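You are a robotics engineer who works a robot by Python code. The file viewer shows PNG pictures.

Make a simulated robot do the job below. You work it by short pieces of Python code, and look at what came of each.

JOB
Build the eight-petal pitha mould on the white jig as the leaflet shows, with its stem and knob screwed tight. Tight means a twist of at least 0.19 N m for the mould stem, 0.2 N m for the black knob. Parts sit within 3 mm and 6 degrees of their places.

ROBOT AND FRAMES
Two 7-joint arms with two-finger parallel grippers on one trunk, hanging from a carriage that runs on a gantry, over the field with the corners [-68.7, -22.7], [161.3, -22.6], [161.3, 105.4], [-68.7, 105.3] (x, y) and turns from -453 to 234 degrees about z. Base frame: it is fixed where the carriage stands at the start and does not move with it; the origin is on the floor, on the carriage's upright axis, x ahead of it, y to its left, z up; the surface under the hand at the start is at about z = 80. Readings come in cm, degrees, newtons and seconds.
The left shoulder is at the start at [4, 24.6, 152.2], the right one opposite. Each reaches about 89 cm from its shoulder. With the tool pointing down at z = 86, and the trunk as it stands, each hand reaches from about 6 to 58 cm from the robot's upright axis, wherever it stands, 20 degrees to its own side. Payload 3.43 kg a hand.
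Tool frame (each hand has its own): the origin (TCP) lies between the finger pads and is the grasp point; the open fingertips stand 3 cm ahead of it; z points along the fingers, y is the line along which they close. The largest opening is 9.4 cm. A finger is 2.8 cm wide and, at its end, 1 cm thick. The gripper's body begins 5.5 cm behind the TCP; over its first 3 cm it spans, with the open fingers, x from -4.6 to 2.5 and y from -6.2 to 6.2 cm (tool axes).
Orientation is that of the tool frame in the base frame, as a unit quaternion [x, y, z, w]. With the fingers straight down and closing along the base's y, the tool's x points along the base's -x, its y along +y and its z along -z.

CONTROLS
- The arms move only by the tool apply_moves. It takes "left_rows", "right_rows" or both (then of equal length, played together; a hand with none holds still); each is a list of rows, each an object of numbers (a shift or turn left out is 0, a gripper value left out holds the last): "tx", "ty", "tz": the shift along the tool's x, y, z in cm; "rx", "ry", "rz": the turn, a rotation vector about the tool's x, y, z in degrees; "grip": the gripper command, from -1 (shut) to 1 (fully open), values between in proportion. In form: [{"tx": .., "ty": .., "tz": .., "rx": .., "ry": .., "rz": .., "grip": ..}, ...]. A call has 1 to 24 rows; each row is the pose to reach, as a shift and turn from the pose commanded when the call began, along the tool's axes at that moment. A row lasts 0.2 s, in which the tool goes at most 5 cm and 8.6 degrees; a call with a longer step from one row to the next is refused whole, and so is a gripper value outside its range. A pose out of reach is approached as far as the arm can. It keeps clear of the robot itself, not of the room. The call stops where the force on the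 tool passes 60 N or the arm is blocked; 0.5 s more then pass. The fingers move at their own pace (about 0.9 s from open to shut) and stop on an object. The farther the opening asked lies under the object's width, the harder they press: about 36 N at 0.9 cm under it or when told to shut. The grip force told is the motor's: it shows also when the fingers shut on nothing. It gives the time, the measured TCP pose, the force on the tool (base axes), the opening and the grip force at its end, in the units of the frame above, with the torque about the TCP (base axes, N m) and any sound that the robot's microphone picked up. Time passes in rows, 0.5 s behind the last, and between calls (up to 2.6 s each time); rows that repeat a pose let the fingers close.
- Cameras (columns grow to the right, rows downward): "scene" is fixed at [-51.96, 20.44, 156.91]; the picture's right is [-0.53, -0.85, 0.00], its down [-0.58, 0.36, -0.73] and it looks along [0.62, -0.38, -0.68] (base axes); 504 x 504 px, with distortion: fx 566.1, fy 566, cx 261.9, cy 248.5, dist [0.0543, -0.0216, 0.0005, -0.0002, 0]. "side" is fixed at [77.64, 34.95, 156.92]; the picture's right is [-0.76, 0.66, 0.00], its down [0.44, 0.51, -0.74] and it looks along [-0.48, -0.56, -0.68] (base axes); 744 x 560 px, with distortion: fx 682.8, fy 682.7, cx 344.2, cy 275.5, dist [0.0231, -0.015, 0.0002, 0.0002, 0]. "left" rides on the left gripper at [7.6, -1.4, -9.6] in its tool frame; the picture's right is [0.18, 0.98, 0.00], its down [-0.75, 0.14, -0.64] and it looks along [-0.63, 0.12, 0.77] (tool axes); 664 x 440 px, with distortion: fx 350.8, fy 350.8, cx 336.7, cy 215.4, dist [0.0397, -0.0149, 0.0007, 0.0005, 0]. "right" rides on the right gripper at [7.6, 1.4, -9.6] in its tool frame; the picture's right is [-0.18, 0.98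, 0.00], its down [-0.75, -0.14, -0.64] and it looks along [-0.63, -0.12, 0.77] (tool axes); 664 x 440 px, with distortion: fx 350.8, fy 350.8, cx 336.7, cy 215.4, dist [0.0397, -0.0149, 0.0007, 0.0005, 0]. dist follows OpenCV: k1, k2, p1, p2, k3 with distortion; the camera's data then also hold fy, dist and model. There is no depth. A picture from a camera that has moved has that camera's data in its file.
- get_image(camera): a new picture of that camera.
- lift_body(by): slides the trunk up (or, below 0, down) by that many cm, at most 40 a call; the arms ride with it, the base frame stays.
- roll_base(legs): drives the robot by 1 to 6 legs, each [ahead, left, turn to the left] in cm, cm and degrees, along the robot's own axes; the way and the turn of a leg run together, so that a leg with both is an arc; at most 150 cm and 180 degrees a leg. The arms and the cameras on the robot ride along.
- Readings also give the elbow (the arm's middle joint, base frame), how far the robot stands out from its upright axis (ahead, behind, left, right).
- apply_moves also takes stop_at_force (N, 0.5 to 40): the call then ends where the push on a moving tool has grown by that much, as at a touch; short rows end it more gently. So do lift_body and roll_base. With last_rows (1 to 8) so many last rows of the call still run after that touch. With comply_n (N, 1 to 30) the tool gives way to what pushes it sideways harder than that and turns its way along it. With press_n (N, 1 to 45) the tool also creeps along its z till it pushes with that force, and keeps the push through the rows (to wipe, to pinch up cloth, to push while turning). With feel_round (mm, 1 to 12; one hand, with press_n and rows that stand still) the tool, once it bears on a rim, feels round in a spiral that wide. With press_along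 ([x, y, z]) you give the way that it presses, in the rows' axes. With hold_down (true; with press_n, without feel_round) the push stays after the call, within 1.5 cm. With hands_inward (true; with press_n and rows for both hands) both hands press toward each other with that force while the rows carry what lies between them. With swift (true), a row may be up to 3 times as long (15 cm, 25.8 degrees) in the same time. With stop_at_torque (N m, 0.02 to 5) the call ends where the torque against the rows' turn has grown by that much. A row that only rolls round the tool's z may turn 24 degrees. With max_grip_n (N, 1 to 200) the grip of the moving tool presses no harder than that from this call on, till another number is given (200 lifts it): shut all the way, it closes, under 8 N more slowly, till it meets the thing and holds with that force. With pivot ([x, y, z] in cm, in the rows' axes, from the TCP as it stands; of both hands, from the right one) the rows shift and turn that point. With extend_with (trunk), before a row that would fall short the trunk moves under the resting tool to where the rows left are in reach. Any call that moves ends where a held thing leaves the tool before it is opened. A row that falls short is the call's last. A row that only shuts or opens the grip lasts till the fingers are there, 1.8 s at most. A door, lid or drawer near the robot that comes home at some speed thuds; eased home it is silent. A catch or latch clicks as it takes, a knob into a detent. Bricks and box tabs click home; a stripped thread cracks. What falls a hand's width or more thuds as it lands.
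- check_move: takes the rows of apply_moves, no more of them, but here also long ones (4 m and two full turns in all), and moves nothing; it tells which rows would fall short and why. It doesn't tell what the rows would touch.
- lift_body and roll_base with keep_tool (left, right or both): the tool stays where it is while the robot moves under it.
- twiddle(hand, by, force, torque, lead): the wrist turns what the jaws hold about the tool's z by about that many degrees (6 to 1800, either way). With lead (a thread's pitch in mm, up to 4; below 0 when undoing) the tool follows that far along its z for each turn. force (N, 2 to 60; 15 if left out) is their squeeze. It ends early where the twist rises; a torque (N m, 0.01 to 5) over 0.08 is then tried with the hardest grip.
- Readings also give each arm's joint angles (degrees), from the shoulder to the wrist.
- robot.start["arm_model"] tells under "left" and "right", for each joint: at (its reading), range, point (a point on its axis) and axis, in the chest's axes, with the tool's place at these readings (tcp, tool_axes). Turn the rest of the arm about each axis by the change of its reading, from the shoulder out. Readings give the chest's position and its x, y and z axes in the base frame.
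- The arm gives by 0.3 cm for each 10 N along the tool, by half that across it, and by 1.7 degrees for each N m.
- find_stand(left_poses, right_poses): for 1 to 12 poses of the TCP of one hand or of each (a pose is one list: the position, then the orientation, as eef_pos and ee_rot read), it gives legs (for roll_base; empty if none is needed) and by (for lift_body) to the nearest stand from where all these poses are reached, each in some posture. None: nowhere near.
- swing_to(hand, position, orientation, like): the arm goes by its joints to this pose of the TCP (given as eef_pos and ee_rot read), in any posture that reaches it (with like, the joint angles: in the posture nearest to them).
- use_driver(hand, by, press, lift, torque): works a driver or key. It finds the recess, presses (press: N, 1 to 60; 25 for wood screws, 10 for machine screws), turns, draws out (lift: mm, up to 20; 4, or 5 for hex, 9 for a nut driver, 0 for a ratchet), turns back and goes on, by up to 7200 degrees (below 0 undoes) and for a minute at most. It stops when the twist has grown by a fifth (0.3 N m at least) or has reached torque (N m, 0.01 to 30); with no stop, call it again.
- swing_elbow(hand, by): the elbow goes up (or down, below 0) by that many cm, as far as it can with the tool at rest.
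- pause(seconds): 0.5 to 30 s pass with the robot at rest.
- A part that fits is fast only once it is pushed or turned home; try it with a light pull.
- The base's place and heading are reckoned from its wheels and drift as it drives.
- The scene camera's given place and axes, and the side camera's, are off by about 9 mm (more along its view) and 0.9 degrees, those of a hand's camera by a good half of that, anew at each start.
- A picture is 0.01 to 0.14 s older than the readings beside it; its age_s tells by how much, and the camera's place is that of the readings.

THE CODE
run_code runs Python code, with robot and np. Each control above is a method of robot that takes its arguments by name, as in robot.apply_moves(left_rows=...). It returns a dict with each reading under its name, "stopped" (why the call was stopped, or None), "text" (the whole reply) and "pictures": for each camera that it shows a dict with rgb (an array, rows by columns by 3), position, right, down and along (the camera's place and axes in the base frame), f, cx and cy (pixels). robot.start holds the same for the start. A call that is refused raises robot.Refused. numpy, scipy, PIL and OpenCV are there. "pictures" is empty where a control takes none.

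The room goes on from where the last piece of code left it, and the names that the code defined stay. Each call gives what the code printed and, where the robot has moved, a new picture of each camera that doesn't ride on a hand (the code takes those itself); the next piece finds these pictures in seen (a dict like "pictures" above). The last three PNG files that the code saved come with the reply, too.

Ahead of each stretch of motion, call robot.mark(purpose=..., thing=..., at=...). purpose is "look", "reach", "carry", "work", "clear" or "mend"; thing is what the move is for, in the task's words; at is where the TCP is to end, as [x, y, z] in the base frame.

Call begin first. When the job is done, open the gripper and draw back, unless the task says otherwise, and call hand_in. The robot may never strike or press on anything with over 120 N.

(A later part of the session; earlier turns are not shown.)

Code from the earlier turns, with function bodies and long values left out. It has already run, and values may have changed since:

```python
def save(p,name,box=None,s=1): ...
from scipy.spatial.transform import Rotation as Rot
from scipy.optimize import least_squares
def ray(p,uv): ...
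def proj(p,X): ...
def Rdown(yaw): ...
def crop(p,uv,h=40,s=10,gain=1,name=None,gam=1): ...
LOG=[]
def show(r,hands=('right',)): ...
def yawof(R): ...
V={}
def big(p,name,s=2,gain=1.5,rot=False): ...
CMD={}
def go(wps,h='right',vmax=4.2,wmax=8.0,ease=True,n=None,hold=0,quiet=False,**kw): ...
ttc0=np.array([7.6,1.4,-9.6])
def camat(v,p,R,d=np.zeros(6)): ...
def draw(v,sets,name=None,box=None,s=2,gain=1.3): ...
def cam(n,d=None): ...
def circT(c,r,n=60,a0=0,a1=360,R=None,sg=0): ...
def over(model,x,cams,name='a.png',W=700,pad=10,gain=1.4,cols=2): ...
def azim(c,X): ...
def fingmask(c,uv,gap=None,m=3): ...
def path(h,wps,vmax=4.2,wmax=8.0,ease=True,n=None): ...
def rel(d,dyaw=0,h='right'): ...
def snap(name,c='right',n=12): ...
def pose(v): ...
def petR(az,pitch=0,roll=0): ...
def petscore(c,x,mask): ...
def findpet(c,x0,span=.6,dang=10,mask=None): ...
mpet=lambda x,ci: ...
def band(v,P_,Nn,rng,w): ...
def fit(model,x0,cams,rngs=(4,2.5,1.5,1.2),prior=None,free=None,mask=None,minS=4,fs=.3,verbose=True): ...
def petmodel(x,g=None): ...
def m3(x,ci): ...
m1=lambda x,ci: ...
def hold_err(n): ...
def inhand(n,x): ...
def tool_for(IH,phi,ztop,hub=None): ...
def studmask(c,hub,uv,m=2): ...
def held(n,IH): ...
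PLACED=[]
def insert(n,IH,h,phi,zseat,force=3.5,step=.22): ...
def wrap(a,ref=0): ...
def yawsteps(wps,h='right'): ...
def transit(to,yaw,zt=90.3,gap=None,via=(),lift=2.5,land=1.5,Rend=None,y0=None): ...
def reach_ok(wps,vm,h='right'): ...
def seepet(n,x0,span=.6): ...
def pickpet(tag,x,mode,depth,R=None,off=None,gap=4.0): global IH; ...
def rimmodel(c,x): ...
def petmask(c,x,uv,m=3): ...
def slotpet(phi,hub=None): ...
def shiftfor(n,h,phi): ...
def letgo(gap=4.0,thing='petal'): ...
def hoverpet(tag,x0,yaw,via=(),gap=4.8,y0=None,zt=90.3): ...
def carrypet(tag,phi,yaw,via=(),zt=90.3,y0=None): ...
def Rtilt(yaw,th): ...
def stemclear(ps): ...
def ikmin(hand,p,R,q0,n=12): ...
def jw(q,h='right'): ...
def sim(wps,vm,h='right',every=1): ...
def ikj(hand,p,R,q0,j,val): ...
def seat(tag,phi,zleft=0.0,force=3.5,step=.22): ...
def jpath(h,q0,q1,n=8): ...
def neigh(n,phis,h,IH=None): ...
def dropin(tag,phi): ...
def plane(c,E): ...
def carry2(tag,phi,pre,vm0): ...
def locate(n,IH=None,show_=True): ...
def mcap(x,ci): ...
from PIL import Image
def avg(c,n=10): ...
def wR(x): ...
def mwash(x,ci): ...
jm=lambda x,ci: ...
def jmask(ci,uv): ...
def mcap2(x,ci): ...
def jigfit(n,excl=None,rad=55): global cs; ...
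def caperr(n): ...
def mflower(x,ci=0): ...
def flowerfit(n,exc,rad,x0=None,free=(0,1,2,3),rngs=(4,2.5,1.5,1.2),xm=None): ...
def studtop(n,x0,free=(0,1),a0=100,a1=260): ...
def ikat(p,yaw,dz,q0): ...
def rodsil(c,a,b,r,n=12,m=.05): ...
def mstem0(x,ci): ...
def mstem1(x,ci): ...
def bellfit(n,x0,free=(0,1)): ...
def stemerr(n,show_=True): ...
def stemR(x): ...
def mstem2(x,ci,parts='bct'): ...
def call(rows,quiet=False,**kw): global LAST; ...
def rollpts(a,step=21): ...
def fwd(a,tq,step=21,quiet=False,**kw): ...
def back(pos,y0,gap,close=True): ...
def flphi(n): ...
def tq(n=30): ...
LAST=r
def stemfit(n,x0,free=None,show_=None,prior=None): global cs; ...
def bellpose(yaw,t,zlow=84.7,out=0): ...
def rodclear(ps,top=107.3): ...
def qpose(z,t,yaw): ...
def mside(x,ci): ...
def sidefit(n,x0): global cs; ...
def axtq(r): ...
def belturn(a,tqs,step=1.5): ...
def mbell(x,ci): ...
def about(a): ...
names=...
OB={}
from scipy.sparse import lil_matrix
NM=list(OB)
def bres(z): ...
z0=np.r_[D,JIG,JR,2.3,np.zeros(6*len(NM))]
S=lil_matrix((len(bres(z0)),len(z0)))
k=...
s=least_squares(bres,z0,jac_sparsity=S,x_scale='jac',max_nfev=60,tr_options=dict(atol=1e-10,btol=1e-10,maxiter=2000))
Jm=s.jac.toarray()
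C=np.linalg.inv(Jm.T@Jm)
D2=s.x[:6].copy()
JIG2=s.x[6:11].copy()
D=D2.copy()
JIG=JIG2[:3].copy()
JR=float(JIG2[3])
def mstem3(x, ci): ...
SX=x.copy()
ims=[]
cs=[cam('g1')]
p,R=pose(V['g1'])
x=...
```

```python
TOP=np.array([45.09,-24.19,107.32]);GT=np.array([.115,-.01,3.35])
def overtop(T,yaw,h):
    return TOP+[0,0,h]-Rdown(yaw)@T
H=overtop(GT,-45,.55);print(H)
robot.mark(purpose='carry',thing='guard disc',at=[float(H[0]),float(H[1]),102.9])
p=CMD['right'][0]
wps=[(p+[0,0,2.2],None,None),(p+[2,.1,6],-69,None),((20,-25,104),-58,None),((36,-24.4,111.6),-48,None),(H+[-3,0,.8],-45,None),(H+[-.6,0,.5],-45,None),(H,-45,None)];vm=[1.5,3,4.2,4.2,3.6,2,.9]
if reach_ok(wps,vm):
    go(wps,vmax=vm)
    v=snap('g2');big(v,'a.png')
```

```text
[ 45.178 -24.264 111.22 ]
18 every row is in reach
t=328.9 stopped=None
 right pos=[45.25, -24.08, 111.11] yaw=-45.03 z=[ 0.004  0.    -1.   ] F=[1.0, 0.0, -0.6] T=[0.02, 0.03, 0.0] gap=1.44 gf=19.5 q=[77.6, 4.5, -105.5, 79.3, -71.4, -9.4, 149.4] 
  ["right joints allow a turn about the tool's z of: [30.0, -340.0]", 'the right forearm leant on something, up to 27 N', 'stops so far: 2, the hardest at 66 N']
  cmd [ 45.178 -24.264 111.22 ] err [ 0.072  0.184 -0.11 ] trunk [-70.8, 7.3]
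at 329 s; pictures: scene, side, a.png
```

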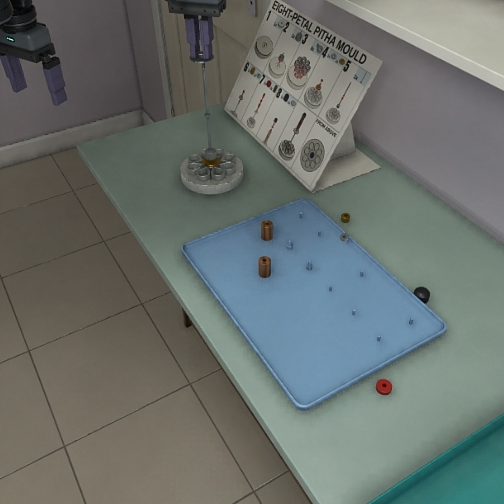

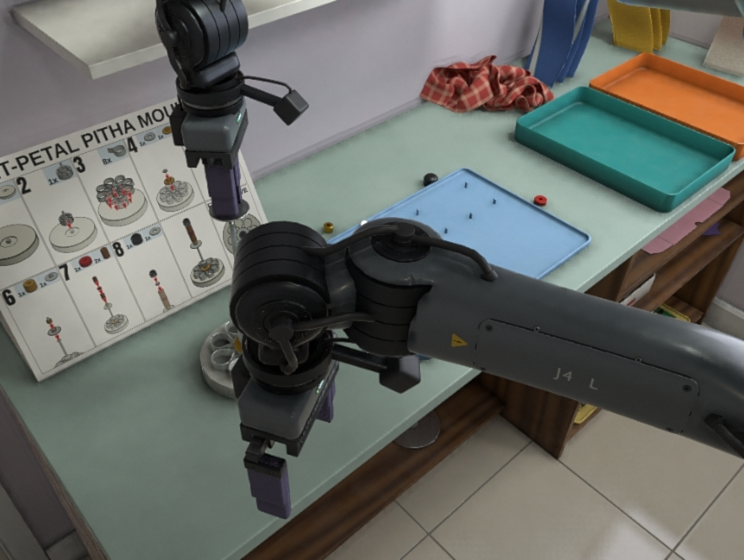

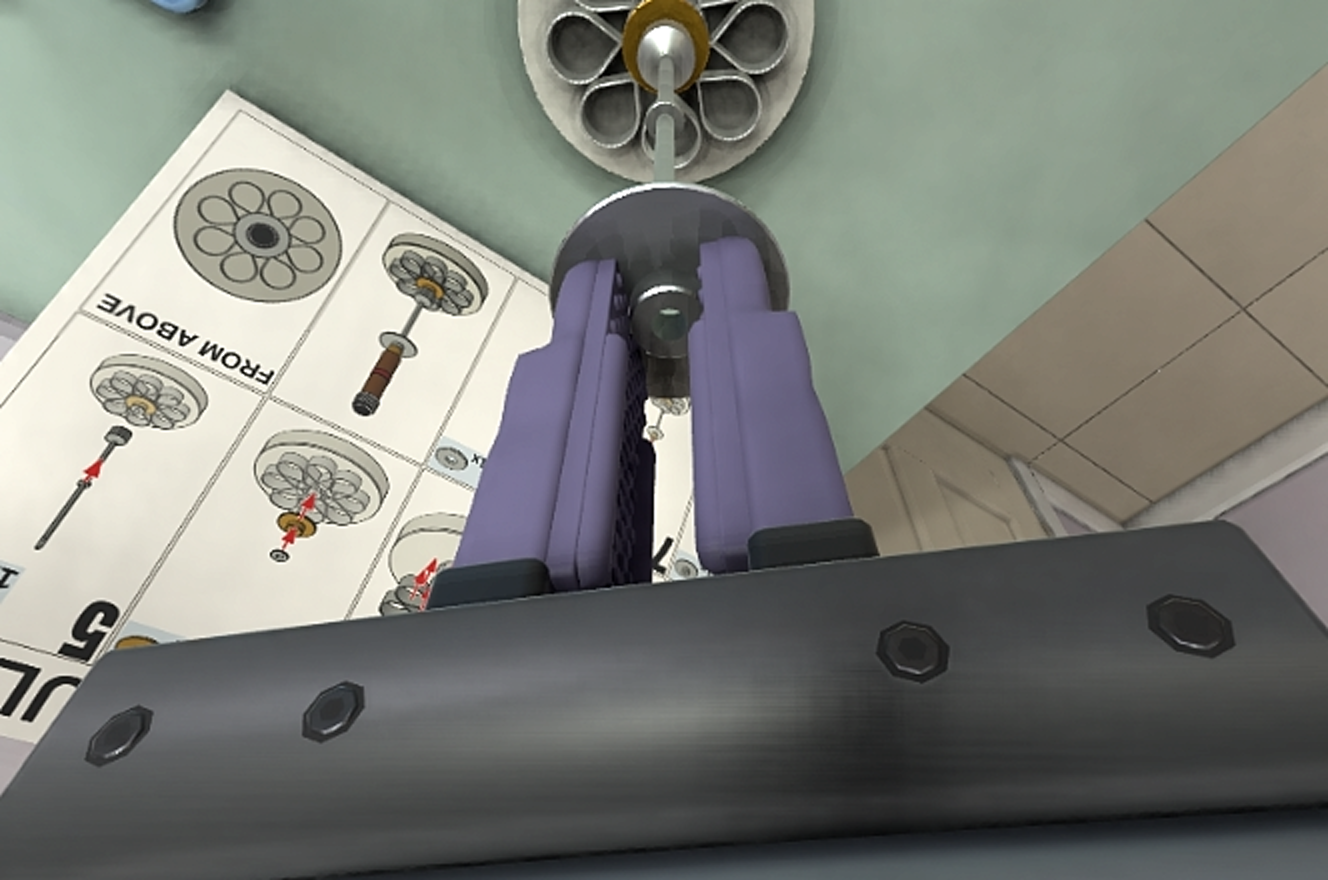

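```python
print(LAST['text'])
print(jw(LAST['right_joint angles']).round(1))
qg=V['g1']['q'];q=qg.copy()
sv=CMD['right'];CMD['right']=[p,Rdown(-70)];ps=path('right',wps,vm);CMD['right']=sv
for pp,RR,g in ps:
    q=ikmin('right',pp,RR,q);J=jw(q);print(pp.round(0),q.round(0),'elbow',J[3].round(0),'j5',J[4].round(0))
Image.fromarray(robot.start['pictures']['scene']['rgb']).resize((1008,1008)).save('a.png')
Image.fromarray(robot.start['pictures']['side']['rgb']).resize((1116,840)).save('b.png')
l=snap('left1','left');big(l,'c.png',gain=1.2)
```

```text
clock: 328.9
left_eef_pos: [58.07, 4.99, 104.86]
left_ee_rot: [0.504, 0.864, 0.0, 0.0]
left_contact_force: [-1.3, 0.0, 0.2]
left_wrist_torque: [-0.01, 0.02, 0.04]
left_finger_gap: 9.39
left_gripper_force: 0.1
left_joint angles: [-29.8, 5.9, -5.6, 124.2, 30.1, -94.6, -22.2]
left_elbow: [41.31, 36.2, 124.56]
right_eef_pos: [45.25, -24.08, 111.11]
right_ee_rot: [0.383, 0.924, 0.001, 0.002]
right_contact_force: [1.0, 0.0, -0.6]
right_wrist_torque: [0.02, 0.03, 0.0]
right_finger_gap: 1.44
right_gripper_force: 19.5
right_joint angles: [77.6, 4.5, -105.5, 79.3, -71.4, -9.4, 149.4]
right_elbow: [19.04, -30.09, 147.15]
right joints allow a turn about the tool's z of: [30.0, -340.0]
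the right forearm leant on something, up to 27 N
trunk travel left (down, up): [-70.8, 7.3]
robot x, y, heading: [22.01, 13.93, -60.6]
stands out: [51.1, 16.8, 33.4, 31.5]
chest position: [21.98, 13.79, 155.41]
chest axes: [[0.4903, -0.8715, -0.0001], [0.8715, 0.4903, 0.0], [0.0, -0.0001, 1.0]]
stops so far: 2, the hardest at 66 N
[[  8.9   1.9 155.5]
 [  2.5  -1.7 155.5]
 [  6.7 -10.7 153.3]
 [ 19.1 -30.3 147.4]
 [ 45.5 -25.2 138. ]
 [ 45.2 -24.  130.3]
 [ 45.2 -24.  124.8]]
[  2. -26.  84.] [ 27.  53. -92.  79. -27. -23. 113.] elbow [-14. -23. 135.] j5 [ -0. -28. 111.]
[  2. -26.  86.] [ 27.  55. -92.  83. -29. -24. 113.] elbow [-15. -23. 136.] j5 [ -0. -28. 112.]
[  3. -26.  88.] [ 29.  57. -91.  88. -32. -27. 115.] elbow [-16. -24. 137.] j5 [  0. -28. 114.]
[  5. -26.  91.] [ 31.  58. -90.  93. -36. -30. 118.] elbow [-16. -24. 138.] j5 [  2. -29. 116.]
[  8. -25.  93.] [ 34.  58. -89.  98. -42. -33. 121.] elbow [-15. -25. 138.] j5 [  5. -29. 119.]
[ 11. -25.  96.] [ 36.  56. -87. 102. -50. -35. 126.] elbow [-14. -26. 138.] j5 [  9. -29. 121.]
[ 14. -25.  99.] [ 40.  53. -86. 105. -58. -36. 131.] elbow [-12. -27. 138.] j5 [ 12. -30. 124.]
[ 17. -25. 101.] [ 43.  50. -84. 107. -66. -36. 137.] elbow [-10. -28. 138.] j5 [ 16. -30. 127.]
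[ 20. -25. 104.] [ 46.  46. -83. 108. -73. -36. 142.] elbow [ -8. -29. 138.] j5 [ 20. -30. 129.]
[ 24. -25. 106.] [ 49.  40. -82. 107. -79. -35. 146.] elbow [ -4. -30. 138.] j5 [ 24. -29. 131.]
[ 27. -25. 108.] [ 52.  34. -82. 104. -83. -33. 148.] elbow [ -0. -31. 138.] j5 [ 28. -29. 133.]
[ 31. -25. 109.] [ 55.  29. -81. 101. -86. -31. 149.] elbow [  3. -31. 138.] j5 [ 32. -29. 135.]
[ 35. -24. 111.] [ 58.  23. -81.  97. -89. -29. 149.] elbow [  7. -31. 139.] j5 [ 35. -28. 137.]
[ 38. -24. 112.] [ 60.  17. -81.  91. -89. -28. 147.] elbow [ 11. -31. 139.] j5 [ 39. -28. 138.]
[ 42. -24. 112.] [ 62.  12. -82.  83. -89. -28. 144.] elbow [ 14. -30. 140.] j5 [ 42. -28. 138.]
[ 44. -24. 112.] [ 63.   8. -82.  78. -88. -27. 142.] elbow [ 16. -29. 140.] j5 [ 44. -28. 138.]
[ 45. -24. 111.] [ 63.   6. -82.  75. -87. -27. 140.] elbow [ 17. -28. 140.] j5 [ 45. -28. 137.]
[ 45. -24. 111.] [ 63.   6. -83.  74. -86. -27. 140.] elbow [ 17. -28. 140.] j5 [ 45. -28. 137.]
at 329 s; pictures: a.png, b.png, c.png
```

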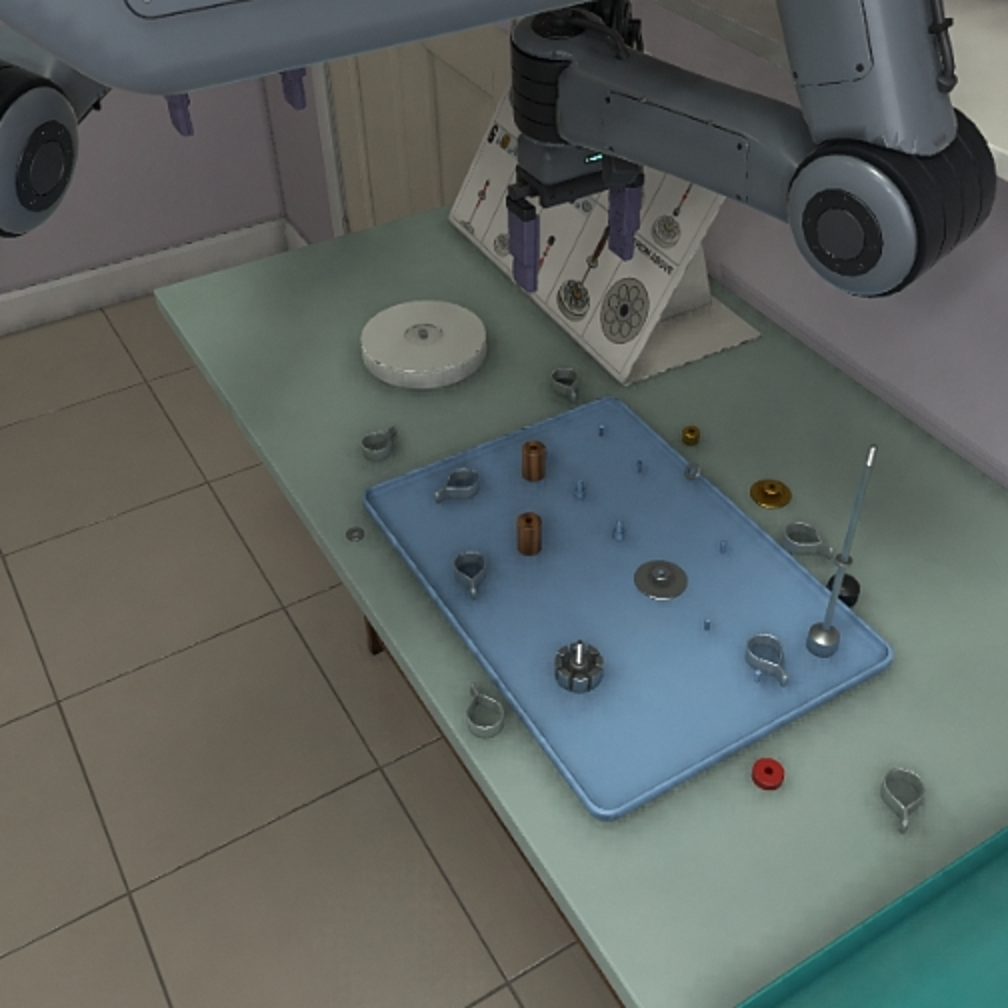

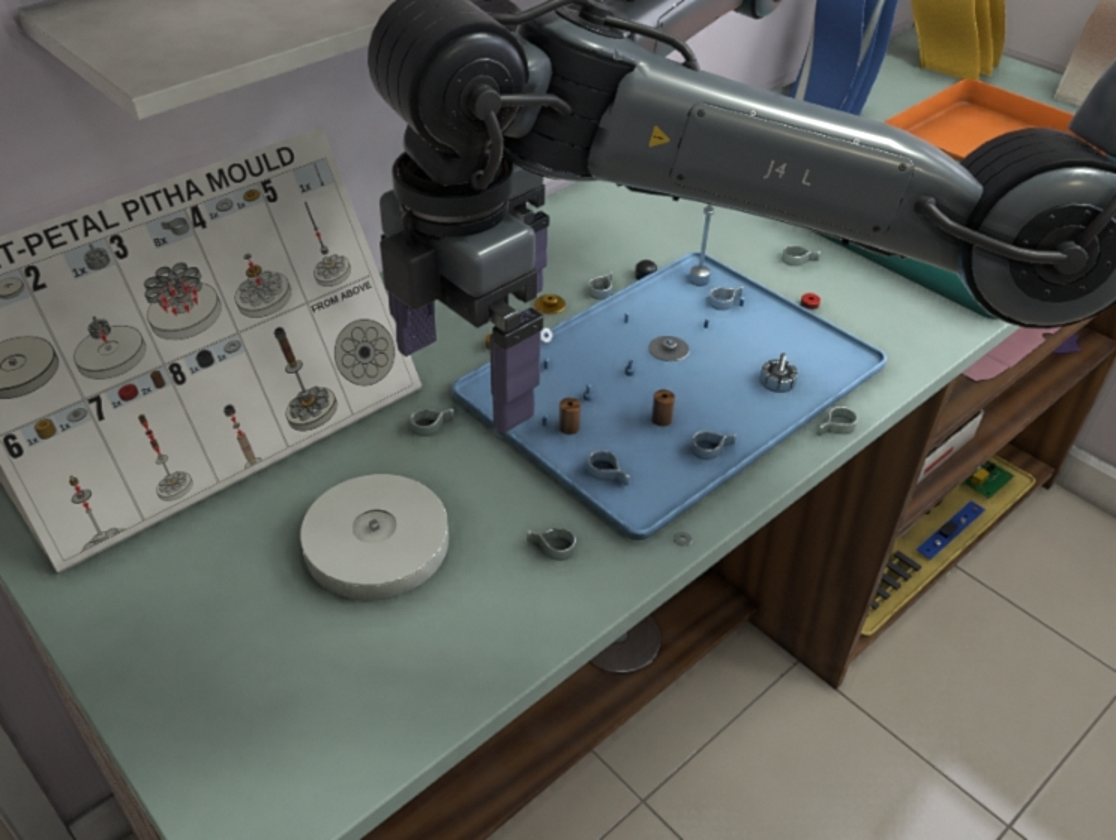

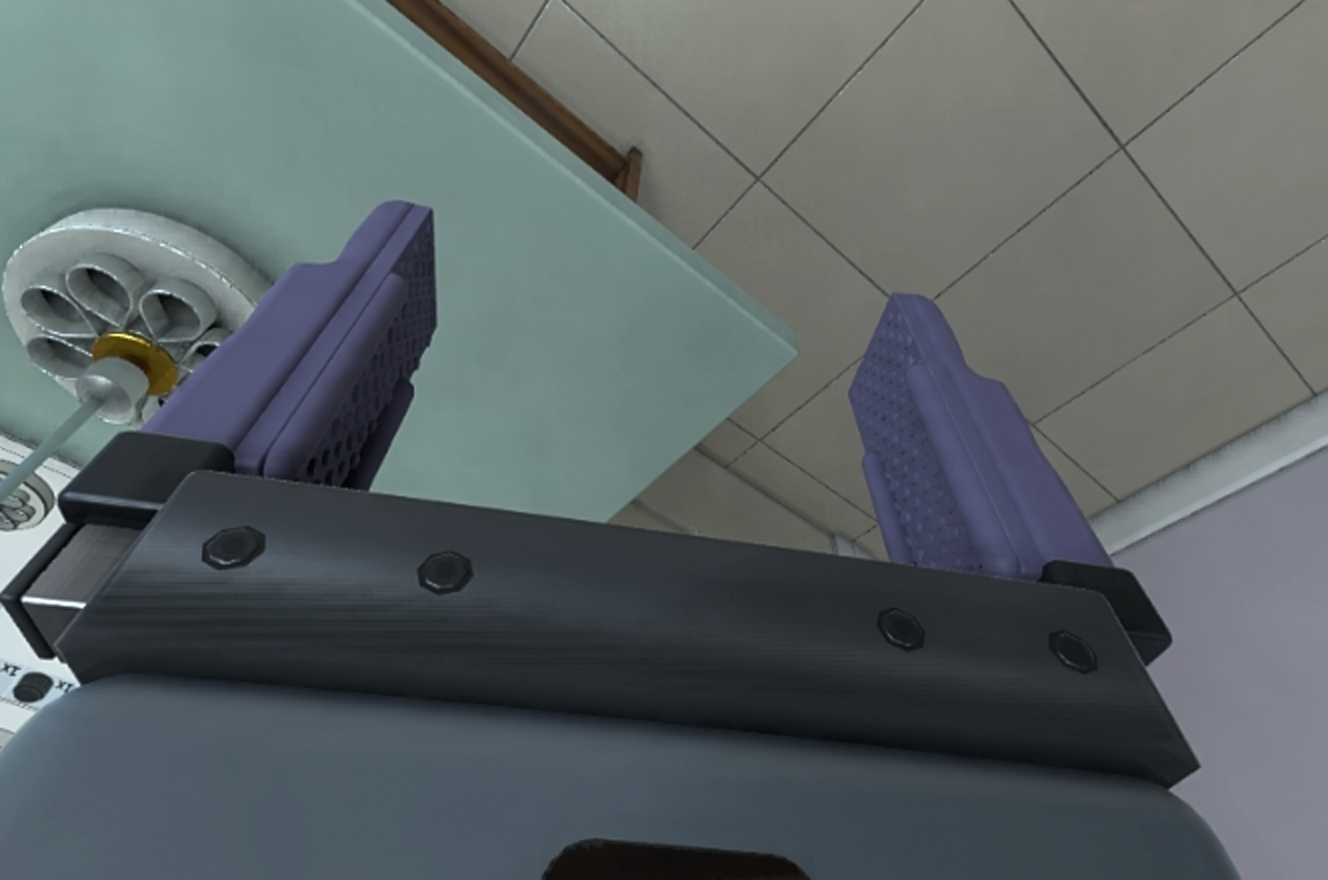

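```python
r=robot.pause(seconds=0.5);LAST=r;LOG.append(r);show(r);print(r['right_elbow'],r['chest position'])
E=np.array([l['right_elbow'] for l in LOG if 'right_elbow' in l]);o=np.argsort(E[:,1]);print(np.unique(E[o[:45]].round(0),axis=0))
print([ (l['clock'],[t for t in l['text'].split('\n') if 'leant' in t]) for l in LOG if 'leant' in l['text']])
def manifold(p,R,q0,j=2,vals=None):
    q=np.array(q0,float)
    for v_ in vals:
        q,c=ikj('right',p,R,q,j,v_);J=jw(q);print('   ',q.round(0),'elbow',J[3].round(0),round(c,3))
qn=LAST['right_joint angles']
for P_ in((45.2,-24.2,111.1),(45.2,-24.2,103),(38,-17,103),(35,-16,90)):
    print(P_);q=ikmin('right',np.array(P_),Rdown(-45),qn,30);manifold(P_,Rdown(-45),q,2,[-115,-105,-95,-85,-70,-55,-40,-28])
```

```text
t=329.4 stopped=None
 right pos=[45.22, -24.09, 111.11] yaw=-45.03 z=[ 0.001 -0.003 -1.   ] F=[0.1, -0.1, -1.0] T=[0.01, 0.0, -0.02] gap=1.44 gf=19.6 q=[77.6, 4.6, -105.5, 79.4, -71.4, -9.4, 149.4] 
  ['stops so far: 2, the hardest at 66 N']
[19.04, -30.09, 147.15] [21.98, 13.79, 155.41]
[[-26. -19. 139.]
 [-25. -19. 137.]
 [-24. -18. 131.]
 [-23. -18. 130.]
 [-15. -23. 136.]
 [-14. -23. 135.]
 [-10. -31. 133.]
 [-10. -30. 132.]
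 [ -9. -28. 128.]
 [ -8. -28. 127.]
 [ -0. -25. 131.]
 [  7. -24. 130.]
 [  7. -18. 123.]
 [  8. -23. 129.]
 [  8. -22. 129.]
 [  8. -21. 128.]
 [  8. -19. 127.]
 [  9. -18. 123.]
 [ 10. -21. 120.]
 [ 10. -16. 126.]
 [ 13. -21. 121.]
 [ 14. -21. 121.]
 [ 19. -30. 147.]
 [ 20. -16. 120.]
 [ 20. -15. 120.]
 [ 23. -21. 126.]
 [ 23. -20. 127.]
 [ 24. -20. 127.]
 [ 24. -19. 127.]
 [ 25. -18. 127.]
 [ 25. -17. 125.]
 [ 26. -18. 128.]]
[(328.9, ['the right forearm leant on something, up to 27 N'])]
(45.2, -24.2, 111.1)
    [  84.    2. -115.   81.  -64.   -2.  154.] elbow [ 20. -30. 150.] 0.0
    [  77.    5. -105.   79.  -72.  -10.  149.] elbow [ 19. -30. 147.] 0.0
    [ 70.   6. -95.  77. -79. -17. 144.] elbow [ 18. -30. 144.] 0.0
    [ 64.   6. -85.  74. -85. -25. 141.] elbow [ 17. -29. 141.] 0.0
    [ 55.   4. -70.  71. -93. -38. 136.] elbow [ 17. -26. 137.] 0.0
    [  47.    0.  -55.   68. -102.  -52.  134.] elbow [ 18. -23. 134.] 0.0
    [  41.   -6.  -40.   63. -112.  -67.  134.] elbow [ 19. -20. 132.] 0.0
    [  39.  -13.  -28.   56. -125.  -80.  139.] elbow [ 21. -17. 132.] 0.0
(45.2, -24.2, 103)
    [  72.   -0. -115.   68.  -61.   -7.  144.] elbow [ 21. -28. 144.] 0.0
    [  67.    2. -105.   66.  -66.  -15.  138.] elbow [ 19. -28. 141.] 0.0
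    [ 61.   3. -95.  64. -71. -23. 133.] elbow [ 18. -27. 139.] 0.0
    [ 56.   3. -85.  62. -75. -31. 128.] elbow [ 17. -26. 137.] 0.0
    [ 48.   3. -70.  60. -79. -44. 120.] elbow [ 17. -24. 134.] 0.0
    [ 41.   0. -55.  59. -82. -57. 112.] elbow [ 16. -21. 131.] 0.0
    [ 33.  -3. -40.  59. -82. -71. 103.] elbow [ 16. -18. 129.] 0.0
    [ 26.  -7. -28.  62. -76. -83.  88.] elbow [ 16. -14. 127.] 0.0
(38, -17, 103)
    [  70.    8. -115.   91.  -62.  -20.  157.] elbow [ 16. -30. 143.] 0.0
    [  63.   11. -105.   89.  -69.  -26.  151.] elbow [ 14. -29. 139.] 0.0
    [ 56.  13. -95.  88. -75. -33. 147.] elbow [ 12. -28. 136.] 0.0
    [ 49.  13. -85.  87. -81. -40. 143.] elbow [ 11. -26. 133.] 0.0
    [ 38.  11. -70.  84. -89. -50. 137.] elbow [ 10. -23. 130.] 0.0
    [ 29.   7. -55.  82. -97. -62. 133.] elbow [ 10. -18. 127.] 0.0
    [  21.    0.  -40.   78. -108.  -76.  131.] elbow [ 11. -13. 125.] 0.0
    [  19.   -9.  -28.   71. -129.  -88.  142.] elbow [ 15. -10. 125.] 0.0
(35, -16, 90)
    [  53.    8. -115.   72.  -50.  -26.  137.] elbow [ 14. -25. 134.] 0.0
    [  47.   11. -105.   71.  -53.  -32.  129.] elbow [ 12. -24. 132.] 0.0
    [ 41.  12. -95.  70. -55. -38. 122.] elbow [ 10. -23. 130.] 0.0
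    [ 35.  13. -85.  70. -56. -44. 114.] elbow [  8. -21. 128.] 0.0
    [ 26.  13. -70.  70. -55. -54. 101.] elbow [  6. -18. 126.] 0.0
    [ 16.  11. -55.  72. -49. -64.  83.] elbow [  4. -13. 124.] 0.0
    [  2.   6. -40.  77. -21. -73.  45.] elbow [  3.  -6. 122.] 0.0
    [ -6. -12. -28.  74.  40. -69. -26.] elbow [  9.   3. 123.] 0.0
at 329 s; pictures: scene, side
```

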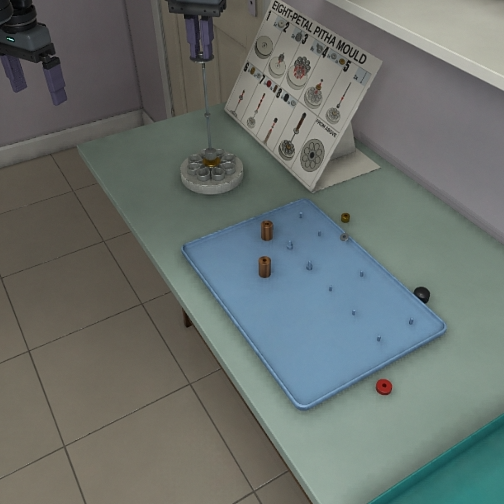

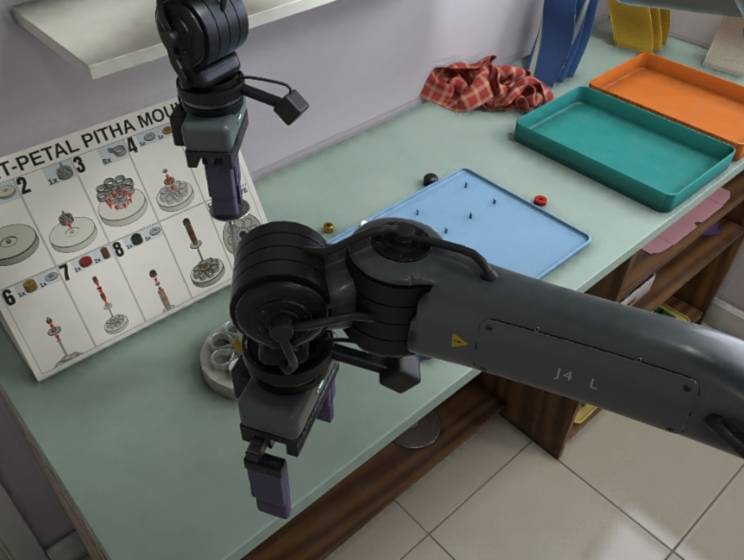

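```python
SB=np.array([45.12,-24.19,85.15])
def mrod(x,ci,zhi=15,collar=True,thread=False):
    c=cs[ci];R=stemR(x);P=lambda z:x[:3]+R[:,2]*z;a=azim(c,x);S=SX;o=[]
    if collar:
        o+=[circT(P(S[6]),S[5],40,a-150,a+150,R),circT(P(0),S[5],16,a-55,a+55,R)]+rodsil(c,P(5.5),P(8),S[10],10)
        o+=[circT(P(S[7]),S[8],24,a-120,a+120,R),circT(P(S[7]-S[9]),S[8],16,a-55,a+55,R)]
    o+=rodsil(c,P(13.5),P(zhi),S[10],20)
    if thread:o+=[circT(P(S[11]-S[12]),.3,12,a-55,a+55,R)]
    return o
def guarderr(n):
    global cs
    cs=[cam(n)];p,R=pose(V[n]);c=cs[0]
    g=fit(mcap2,[*(p+R@[.115,-.01,3.19]),2.395,(p+R@[0,0,2.4])[2],.785,.32,.1],cs,rngs=(3,2,1.2),free=[0,1],mask=lambda ci,uv:fingmask(cs[ci],uv,m=2),minS=2.5,verbose=False)
    gb=g[:3]+R[:,2]*.15;ug=proj(c,g[:3])
    m=lambda x,ci:mrod(x,ci,16.2)
    x=fit(m,np.r_[SB,0,0],cs,rngs=(4,3,2,1.2),free=[0,1,2,3,4],mask=lambda ci,uv:(uv[:,1]>2)&(np.linalg.norm(uv-ug,axis=1)>52),prior=lambda y:[(y[2]-SB[2])/.06,y[3]/.12,y[4]/.12],verbose=False)
    top=x[:3]+stemR(x)[:,2]*SX[11]
    print('stem',x.round(3),'top',top.round(3),'guard',gb.round(3),'tool',(R.T@(gb-p)).round(3),'err',(top-gb).round(3))
    draw(c,[proj(c,np.vstack([k[0] for k in m(x,0)])),proj(c,np.vstack([k[0] for k in mcap2(g,0)]))],'a.png',(265,0,405,200),5,1.4)
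    return top-gb
snap('g2b');e=guarderr('g2b');print(pose(V['g2b']))
```

```text
stem [ 44.962 -24.089  86.047  -0.08    0.039] top [ 44.977 -24.058 108.218] guard [ 45.173 -24.096 107.872] tool [ 0.013 -0.019  3.34 ] err [-0.195  0.038  0.345]
(array([ 45.192, -24.081, 111.213]), array([[-0.707,  0.708,  0.001],
       [ 0.708,  0.707, -0.003],
       [-0.003, -0.002, -1.   ]]))
at 329 s; pictures: a.png
```

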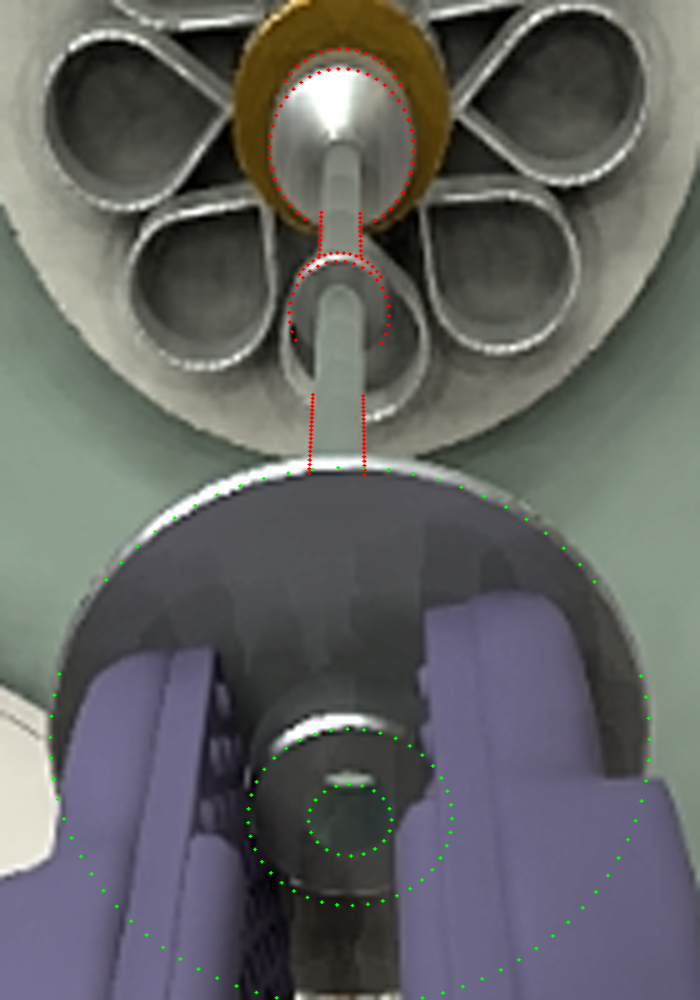

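```python
def guarderr(n):
    global cs
    cs=[cam(n)];p,R=pose(V[n]);c=cs[0]
    g=np.array([*(p+R@[.115,-.01,3.19]),2.395,(p+R@[0,0,2.4])[2],.785,.32,.1])
    gb=p+R@GT;ug=proj(c,g[:3])
    m=lambda x,ci:mrod(x,ci,16.0);mk=lambda ci,uv:(uv[:,1]>2)&(np.linalg.norm(uv-ug,axis=1)>55)
    x=fit(m,np.r_[SB,0,0],cs,rngs=(4,3,2,1.2),free=[0,1],mask=mk,verbose=False)
    x2=fit(m,x,cs,rngs=(2,1.2),free=[0,1,3,4],mask=mk,verbose=False)
    j=fit(lambda x,ci:[circT(x[:3],JR,240)],JIG,cs,rngs=(4,2,1.2),free=[0,1,2],mask=lambda ci,uv:mk(ci,uv)&(np.abs(uv[:,0]-ug[0])>12),verbose=False)
    top=x[:3]+stemR(x)[:,2]*SX[11];top2=x2[:3]+stemR(x2)[:,2]*SX[11]
    print('stem',x.round(3),x2.round(3),'jig',j.round(3),'guard',gb.round(3),'\n err',(top-gb).round(3),(top2-gb).round(3))
    draw(c,[proj(c,np.vstack([k[0] for k in m(x2,0)])),proj(c,np.vstack([k[0] for k in mcap2(g,0)]))],'a.png',(265,0,405,200),5,1.4)
    return top-gb,top2-gb
e,e2=guarderr('g2b')
```

```text
stem [ 45.089 -24.244  85.15    0.      0.   ] [ 45.028 -24.228  85.15    0.213   0.383] jig [ 45.047 -24.227  82.471] guard [ 45.107 -24.018 107.862] 
 err [-0.018 -0.226 -0.541] [ 0.069 -0.293 -0.542]
at 329 s; pictures: a.png
```

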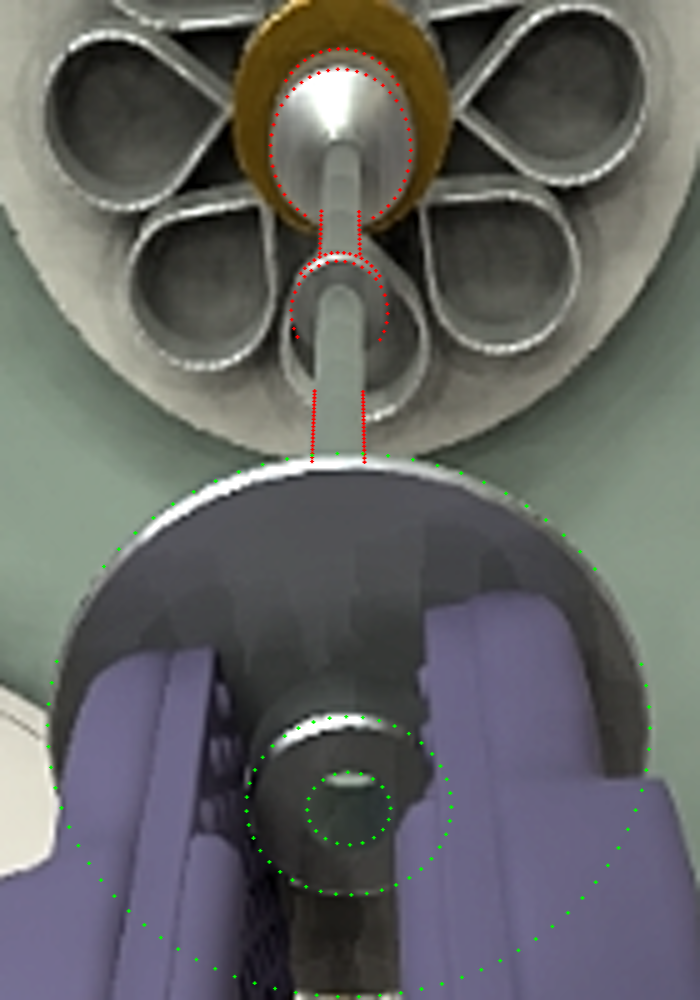

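```python
go([rel([0,-.22,-.3])],n=2,stop_at_force=3)
snap('g3');e,e2=guarderr('g3');print(LAST['right_elbow'])
```

```text
t=330.1 stopped=None
 right pos=[45.11, -24.38, 110.85] yaw=-44.92 z=[ 0.004 -0.002 -1.   ] F=[-0.2, -0.3, 0.2] T=[0.02, 0.01, -0.04] gap=1.44 gf=19.5 q=[77.3, 4.6, -105.7, 78.7, -71.0, -9.4, 148.8] 
  ["right joints allow a turn about the tool's z of: [30.0, -340.0]", 'stops so far: 2, the hardest at 66 N']
  cmd [ 45.178 -24.484 110.92 ] err [-0.068  0.104 -0.07 ] trunk [-70.8, 7.3]
stem [ 45.122 -24.3    85.15    0.      0.   ] [ 45.088 -24.251  85.15    0.335   0.235] jig [ 45.092 -24.244  82.538] guard [ 45.084 -24.267 107.555] 
 err [ 0.038 -0.033 -0.233] [ 0.096 -0.114 -0.234]
[18.93, -30.02, 146.9]
at 330 s; pictures: scene, side, a.png
```

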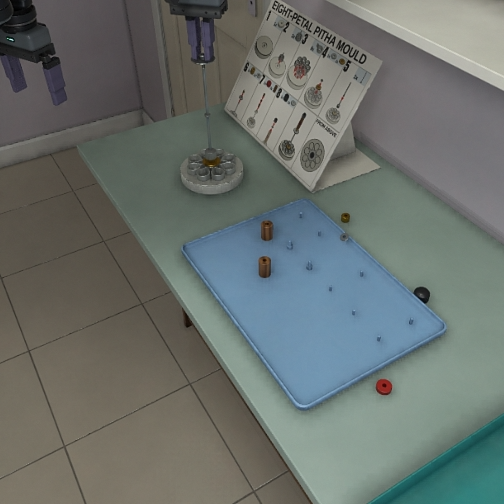

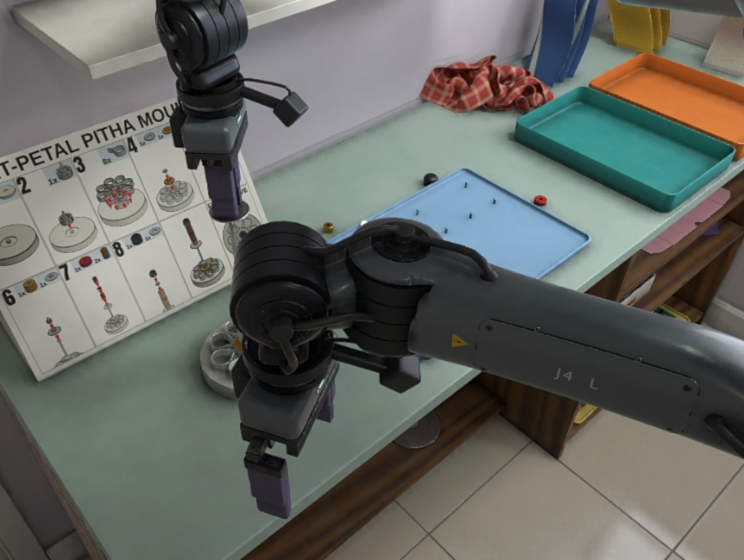

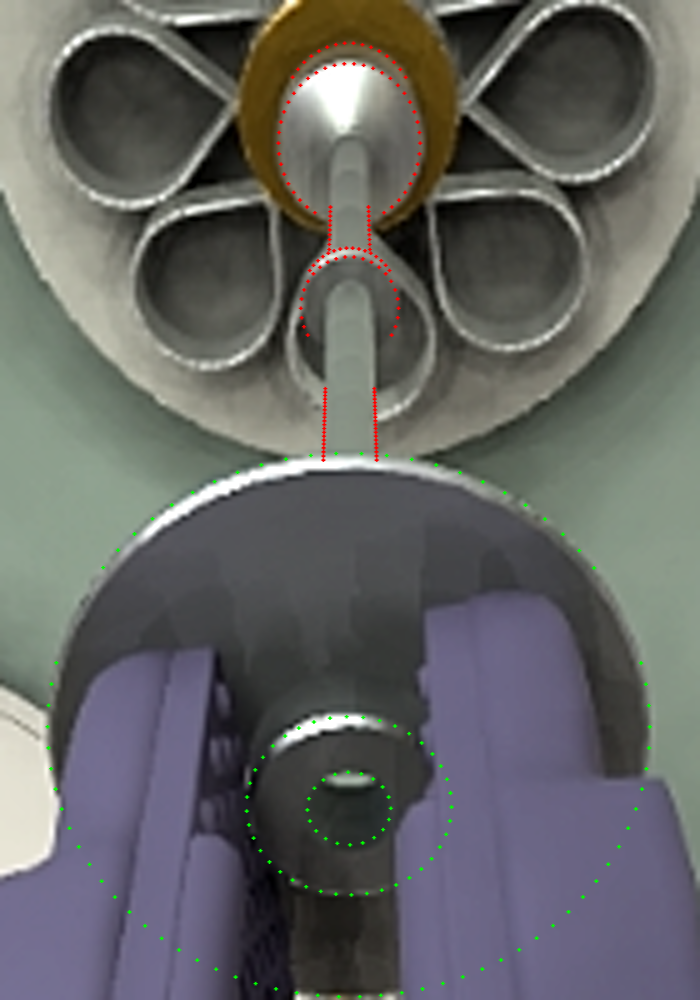

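```python
go([rel([.03,-.03,-.15]),rel([.03,-.03,-1.0]),rel([.03,-.03,-8.1])],vmax=[.12,.17,.5],ease=False,stop_at_force=3)
v=snap('g4');big(v,'a.png');print(LAST['right_elbow'])
```

```text
t=331.3 stopped=stopped in row 4 (right hand): the force on the tool changed by as much as was asked; the commanded pose now lies on the row's line, as far along as the tool got
 right pos=[45.24, -24.51, 110.77] yaw=-45.18 z=[ 0.006 -0.002 -1.   ] F=[-0.5, 0.9, 1.4] T=[0.0, -0.04, 0.0] gap=1.44 gf=19.4 q=[77.1, 4.5, -105.7, 78.2, -70.9, -9.3, 148.4] 
  ["right joints allow a turn about the tool's z of: [30.0, -340.0]", 'stops so far: 2, the hardest at 66 N', "stopped in row 4 (right hand): the force on the tool changed by as much as was asked; the commanded pose now lies on the row's line, as far along as the tool got"]
  cmd [ 45.24 -24.51 110.77] err [0. 0. 0.] trunk [-70.7, 7.4]
[18.93, -30.02, 146.9]
at 331 s; pictures: scene, side, a.png
```

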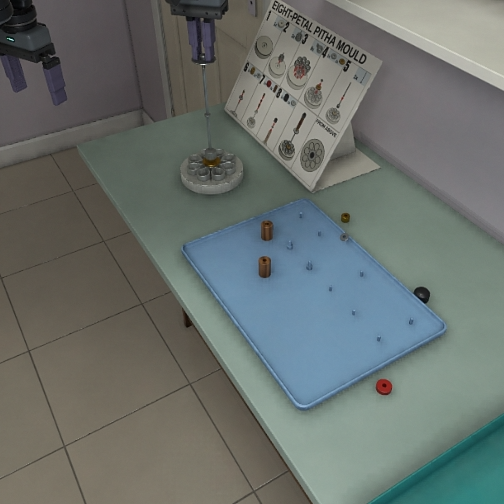

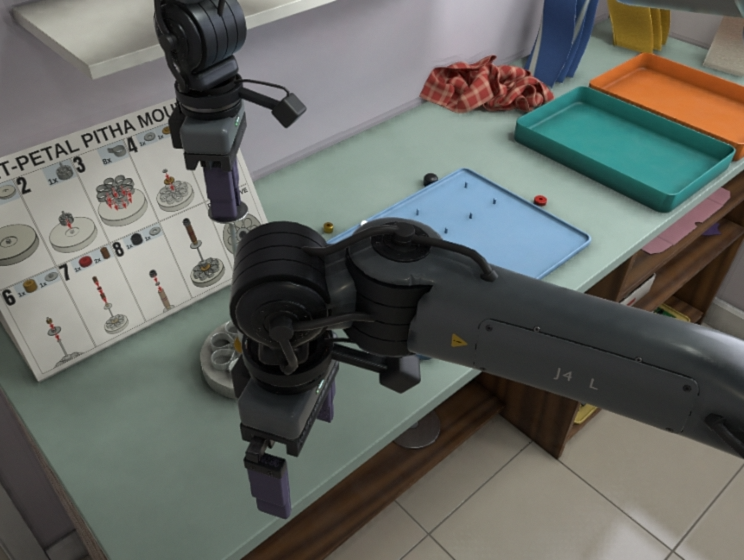

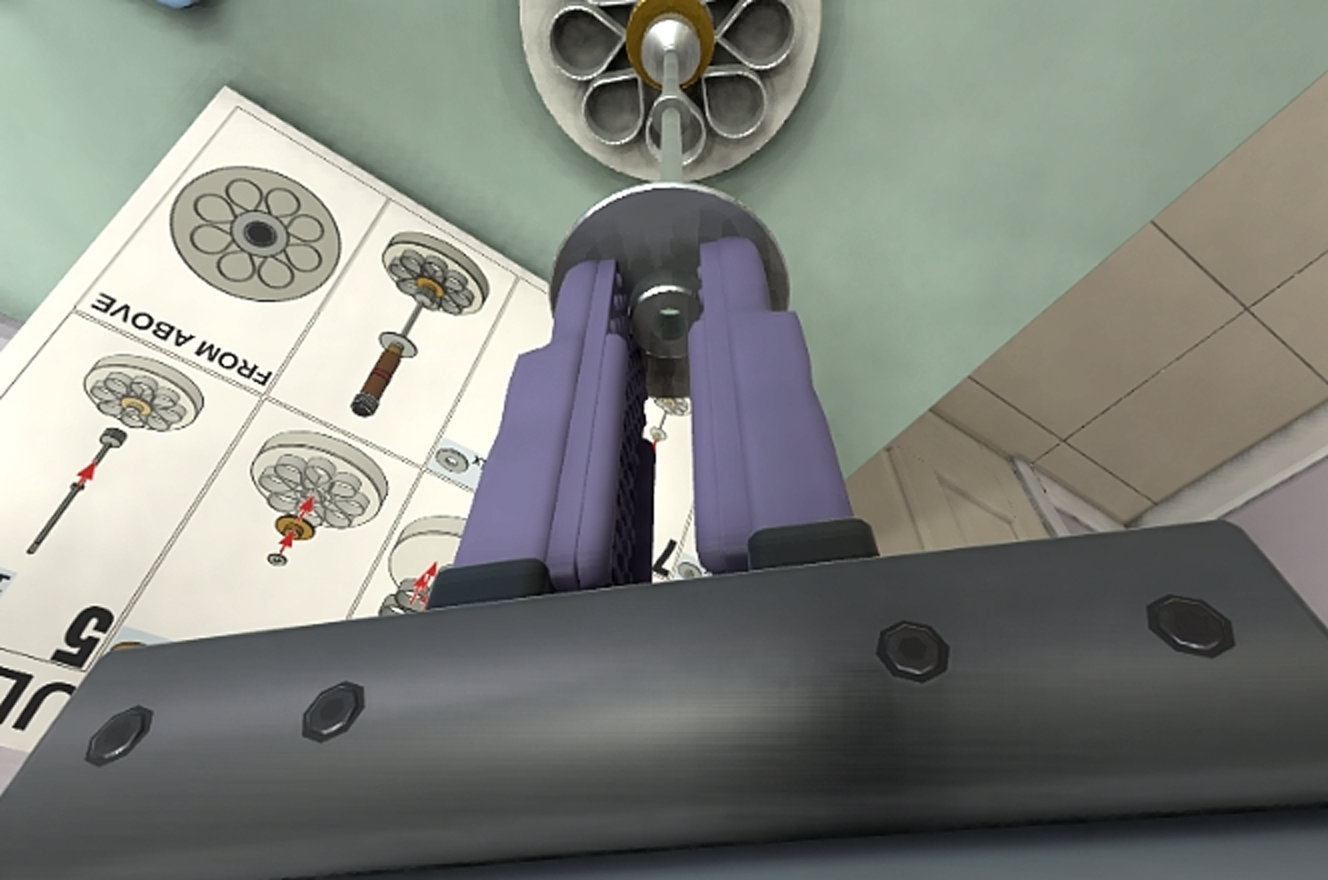

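```python
e,e2=guarderr('g4');print(pose(V['g4']))
save(np.hstack([crop(V[n],(334,158),24,14,2.0) for n in('g3','g4')]),'b.png')
```

```text
stem [ 45.1   -24.218  85.15    0.      0.   ] [ 45.092 -24.212  85.15    0.223   0.168] jig [ 45.125 -24.223  82.436] guard [ 45.147 -24.383 107.352] 
 err [-0.047  0.165 -0.031] [ 0.01   0.084 -0.031]
(array([ 45.223, -24.447, 110.703]), array([[-0.706,  0.708,  0.004],
       [ 0.708,  0.706, -0.003],
       [-0.005,  0.   , -1.   ]]))
at 331 s; pictures: a.png, b.png
```

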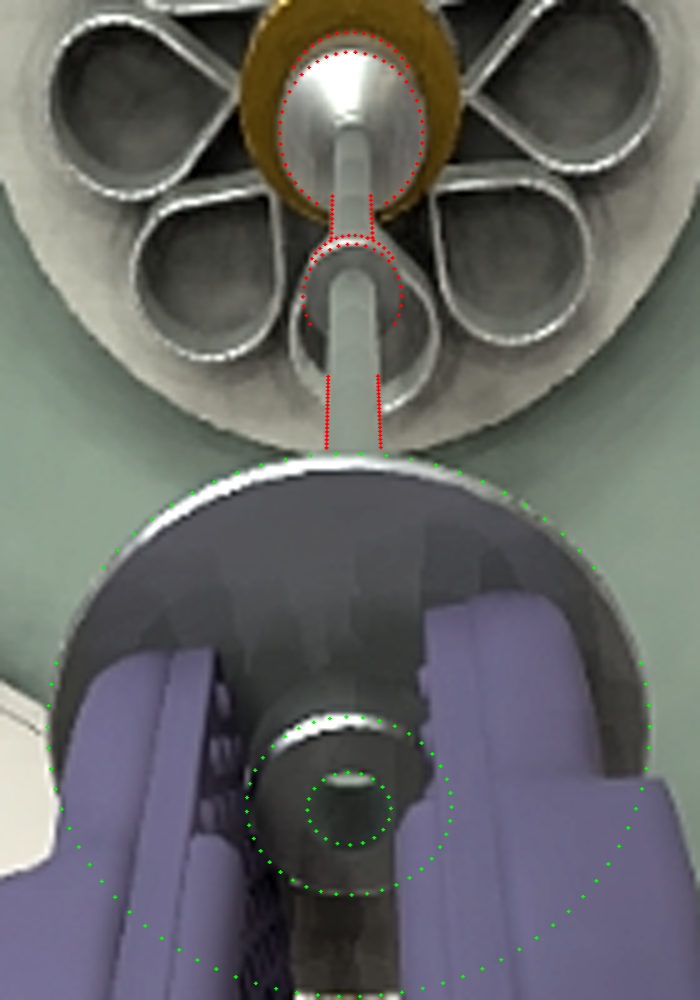

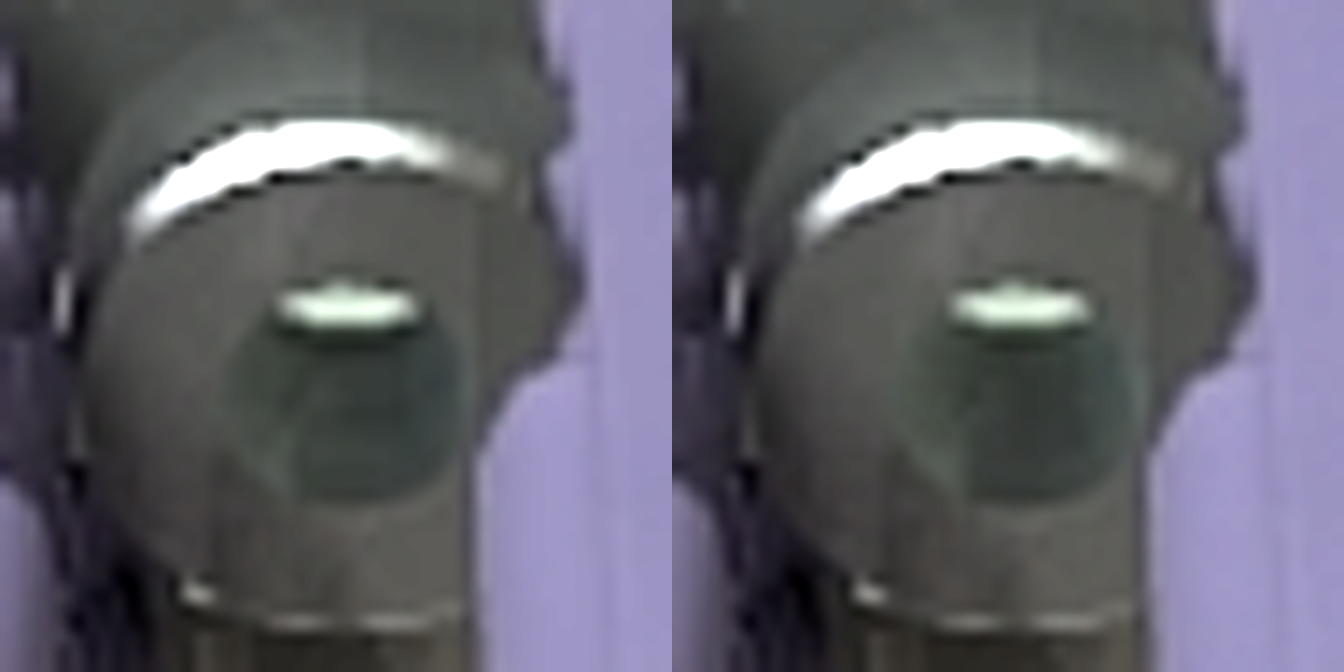

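```python
go([rel([-.02,.07,.12]),rel([-.045,.15,.1])],n=2,hold=1)
snap('g5');e,e2=guarderr('g5');print(pose(V['g5'])[0])
save(np.hstack([crop(V[n],(334,158),24,14,2.0) for n in('g4','g5')]),'b.png')
```

```text
t=332.0 stopped=None
 right pos=[45.29, -24.36, 110.81] yaw=-45.03 z=[ 0.003 -0.003 -1.   ] F=[-0.1, 0.5, -0.3] T=[0.05, 0.01, -0.01] gap=1.44 gf=19.0 q=[77.2, 4.5, -105.6, 78.7, -71.1, -9.5, 148.7] 
  ["right joints allow a turn about the tool's z of: [30.0, -340.0]", 'stops so far: 2, the hardest at 66 N']
  cmd [ 45.195 -24.36  110.87 ] err [ 0.095  0.    -0.06 ] trunk [-70.7, 7.4]
stem [ 45.117 -24.225  85.15    0.      0.   ] [ 45.095 -24.22   85.15    0.261   0.266] jig [ 45.126 -24.252  82.419] guard [ 45.134 -24.234 107.475] 
 err [-0.017  0.009 -0.153] [ 0.063 -0.087 -0.154]
[ 45.212 -24.296 110.825]
at 332 s; pictures: scene, side, a.png, b.png
```

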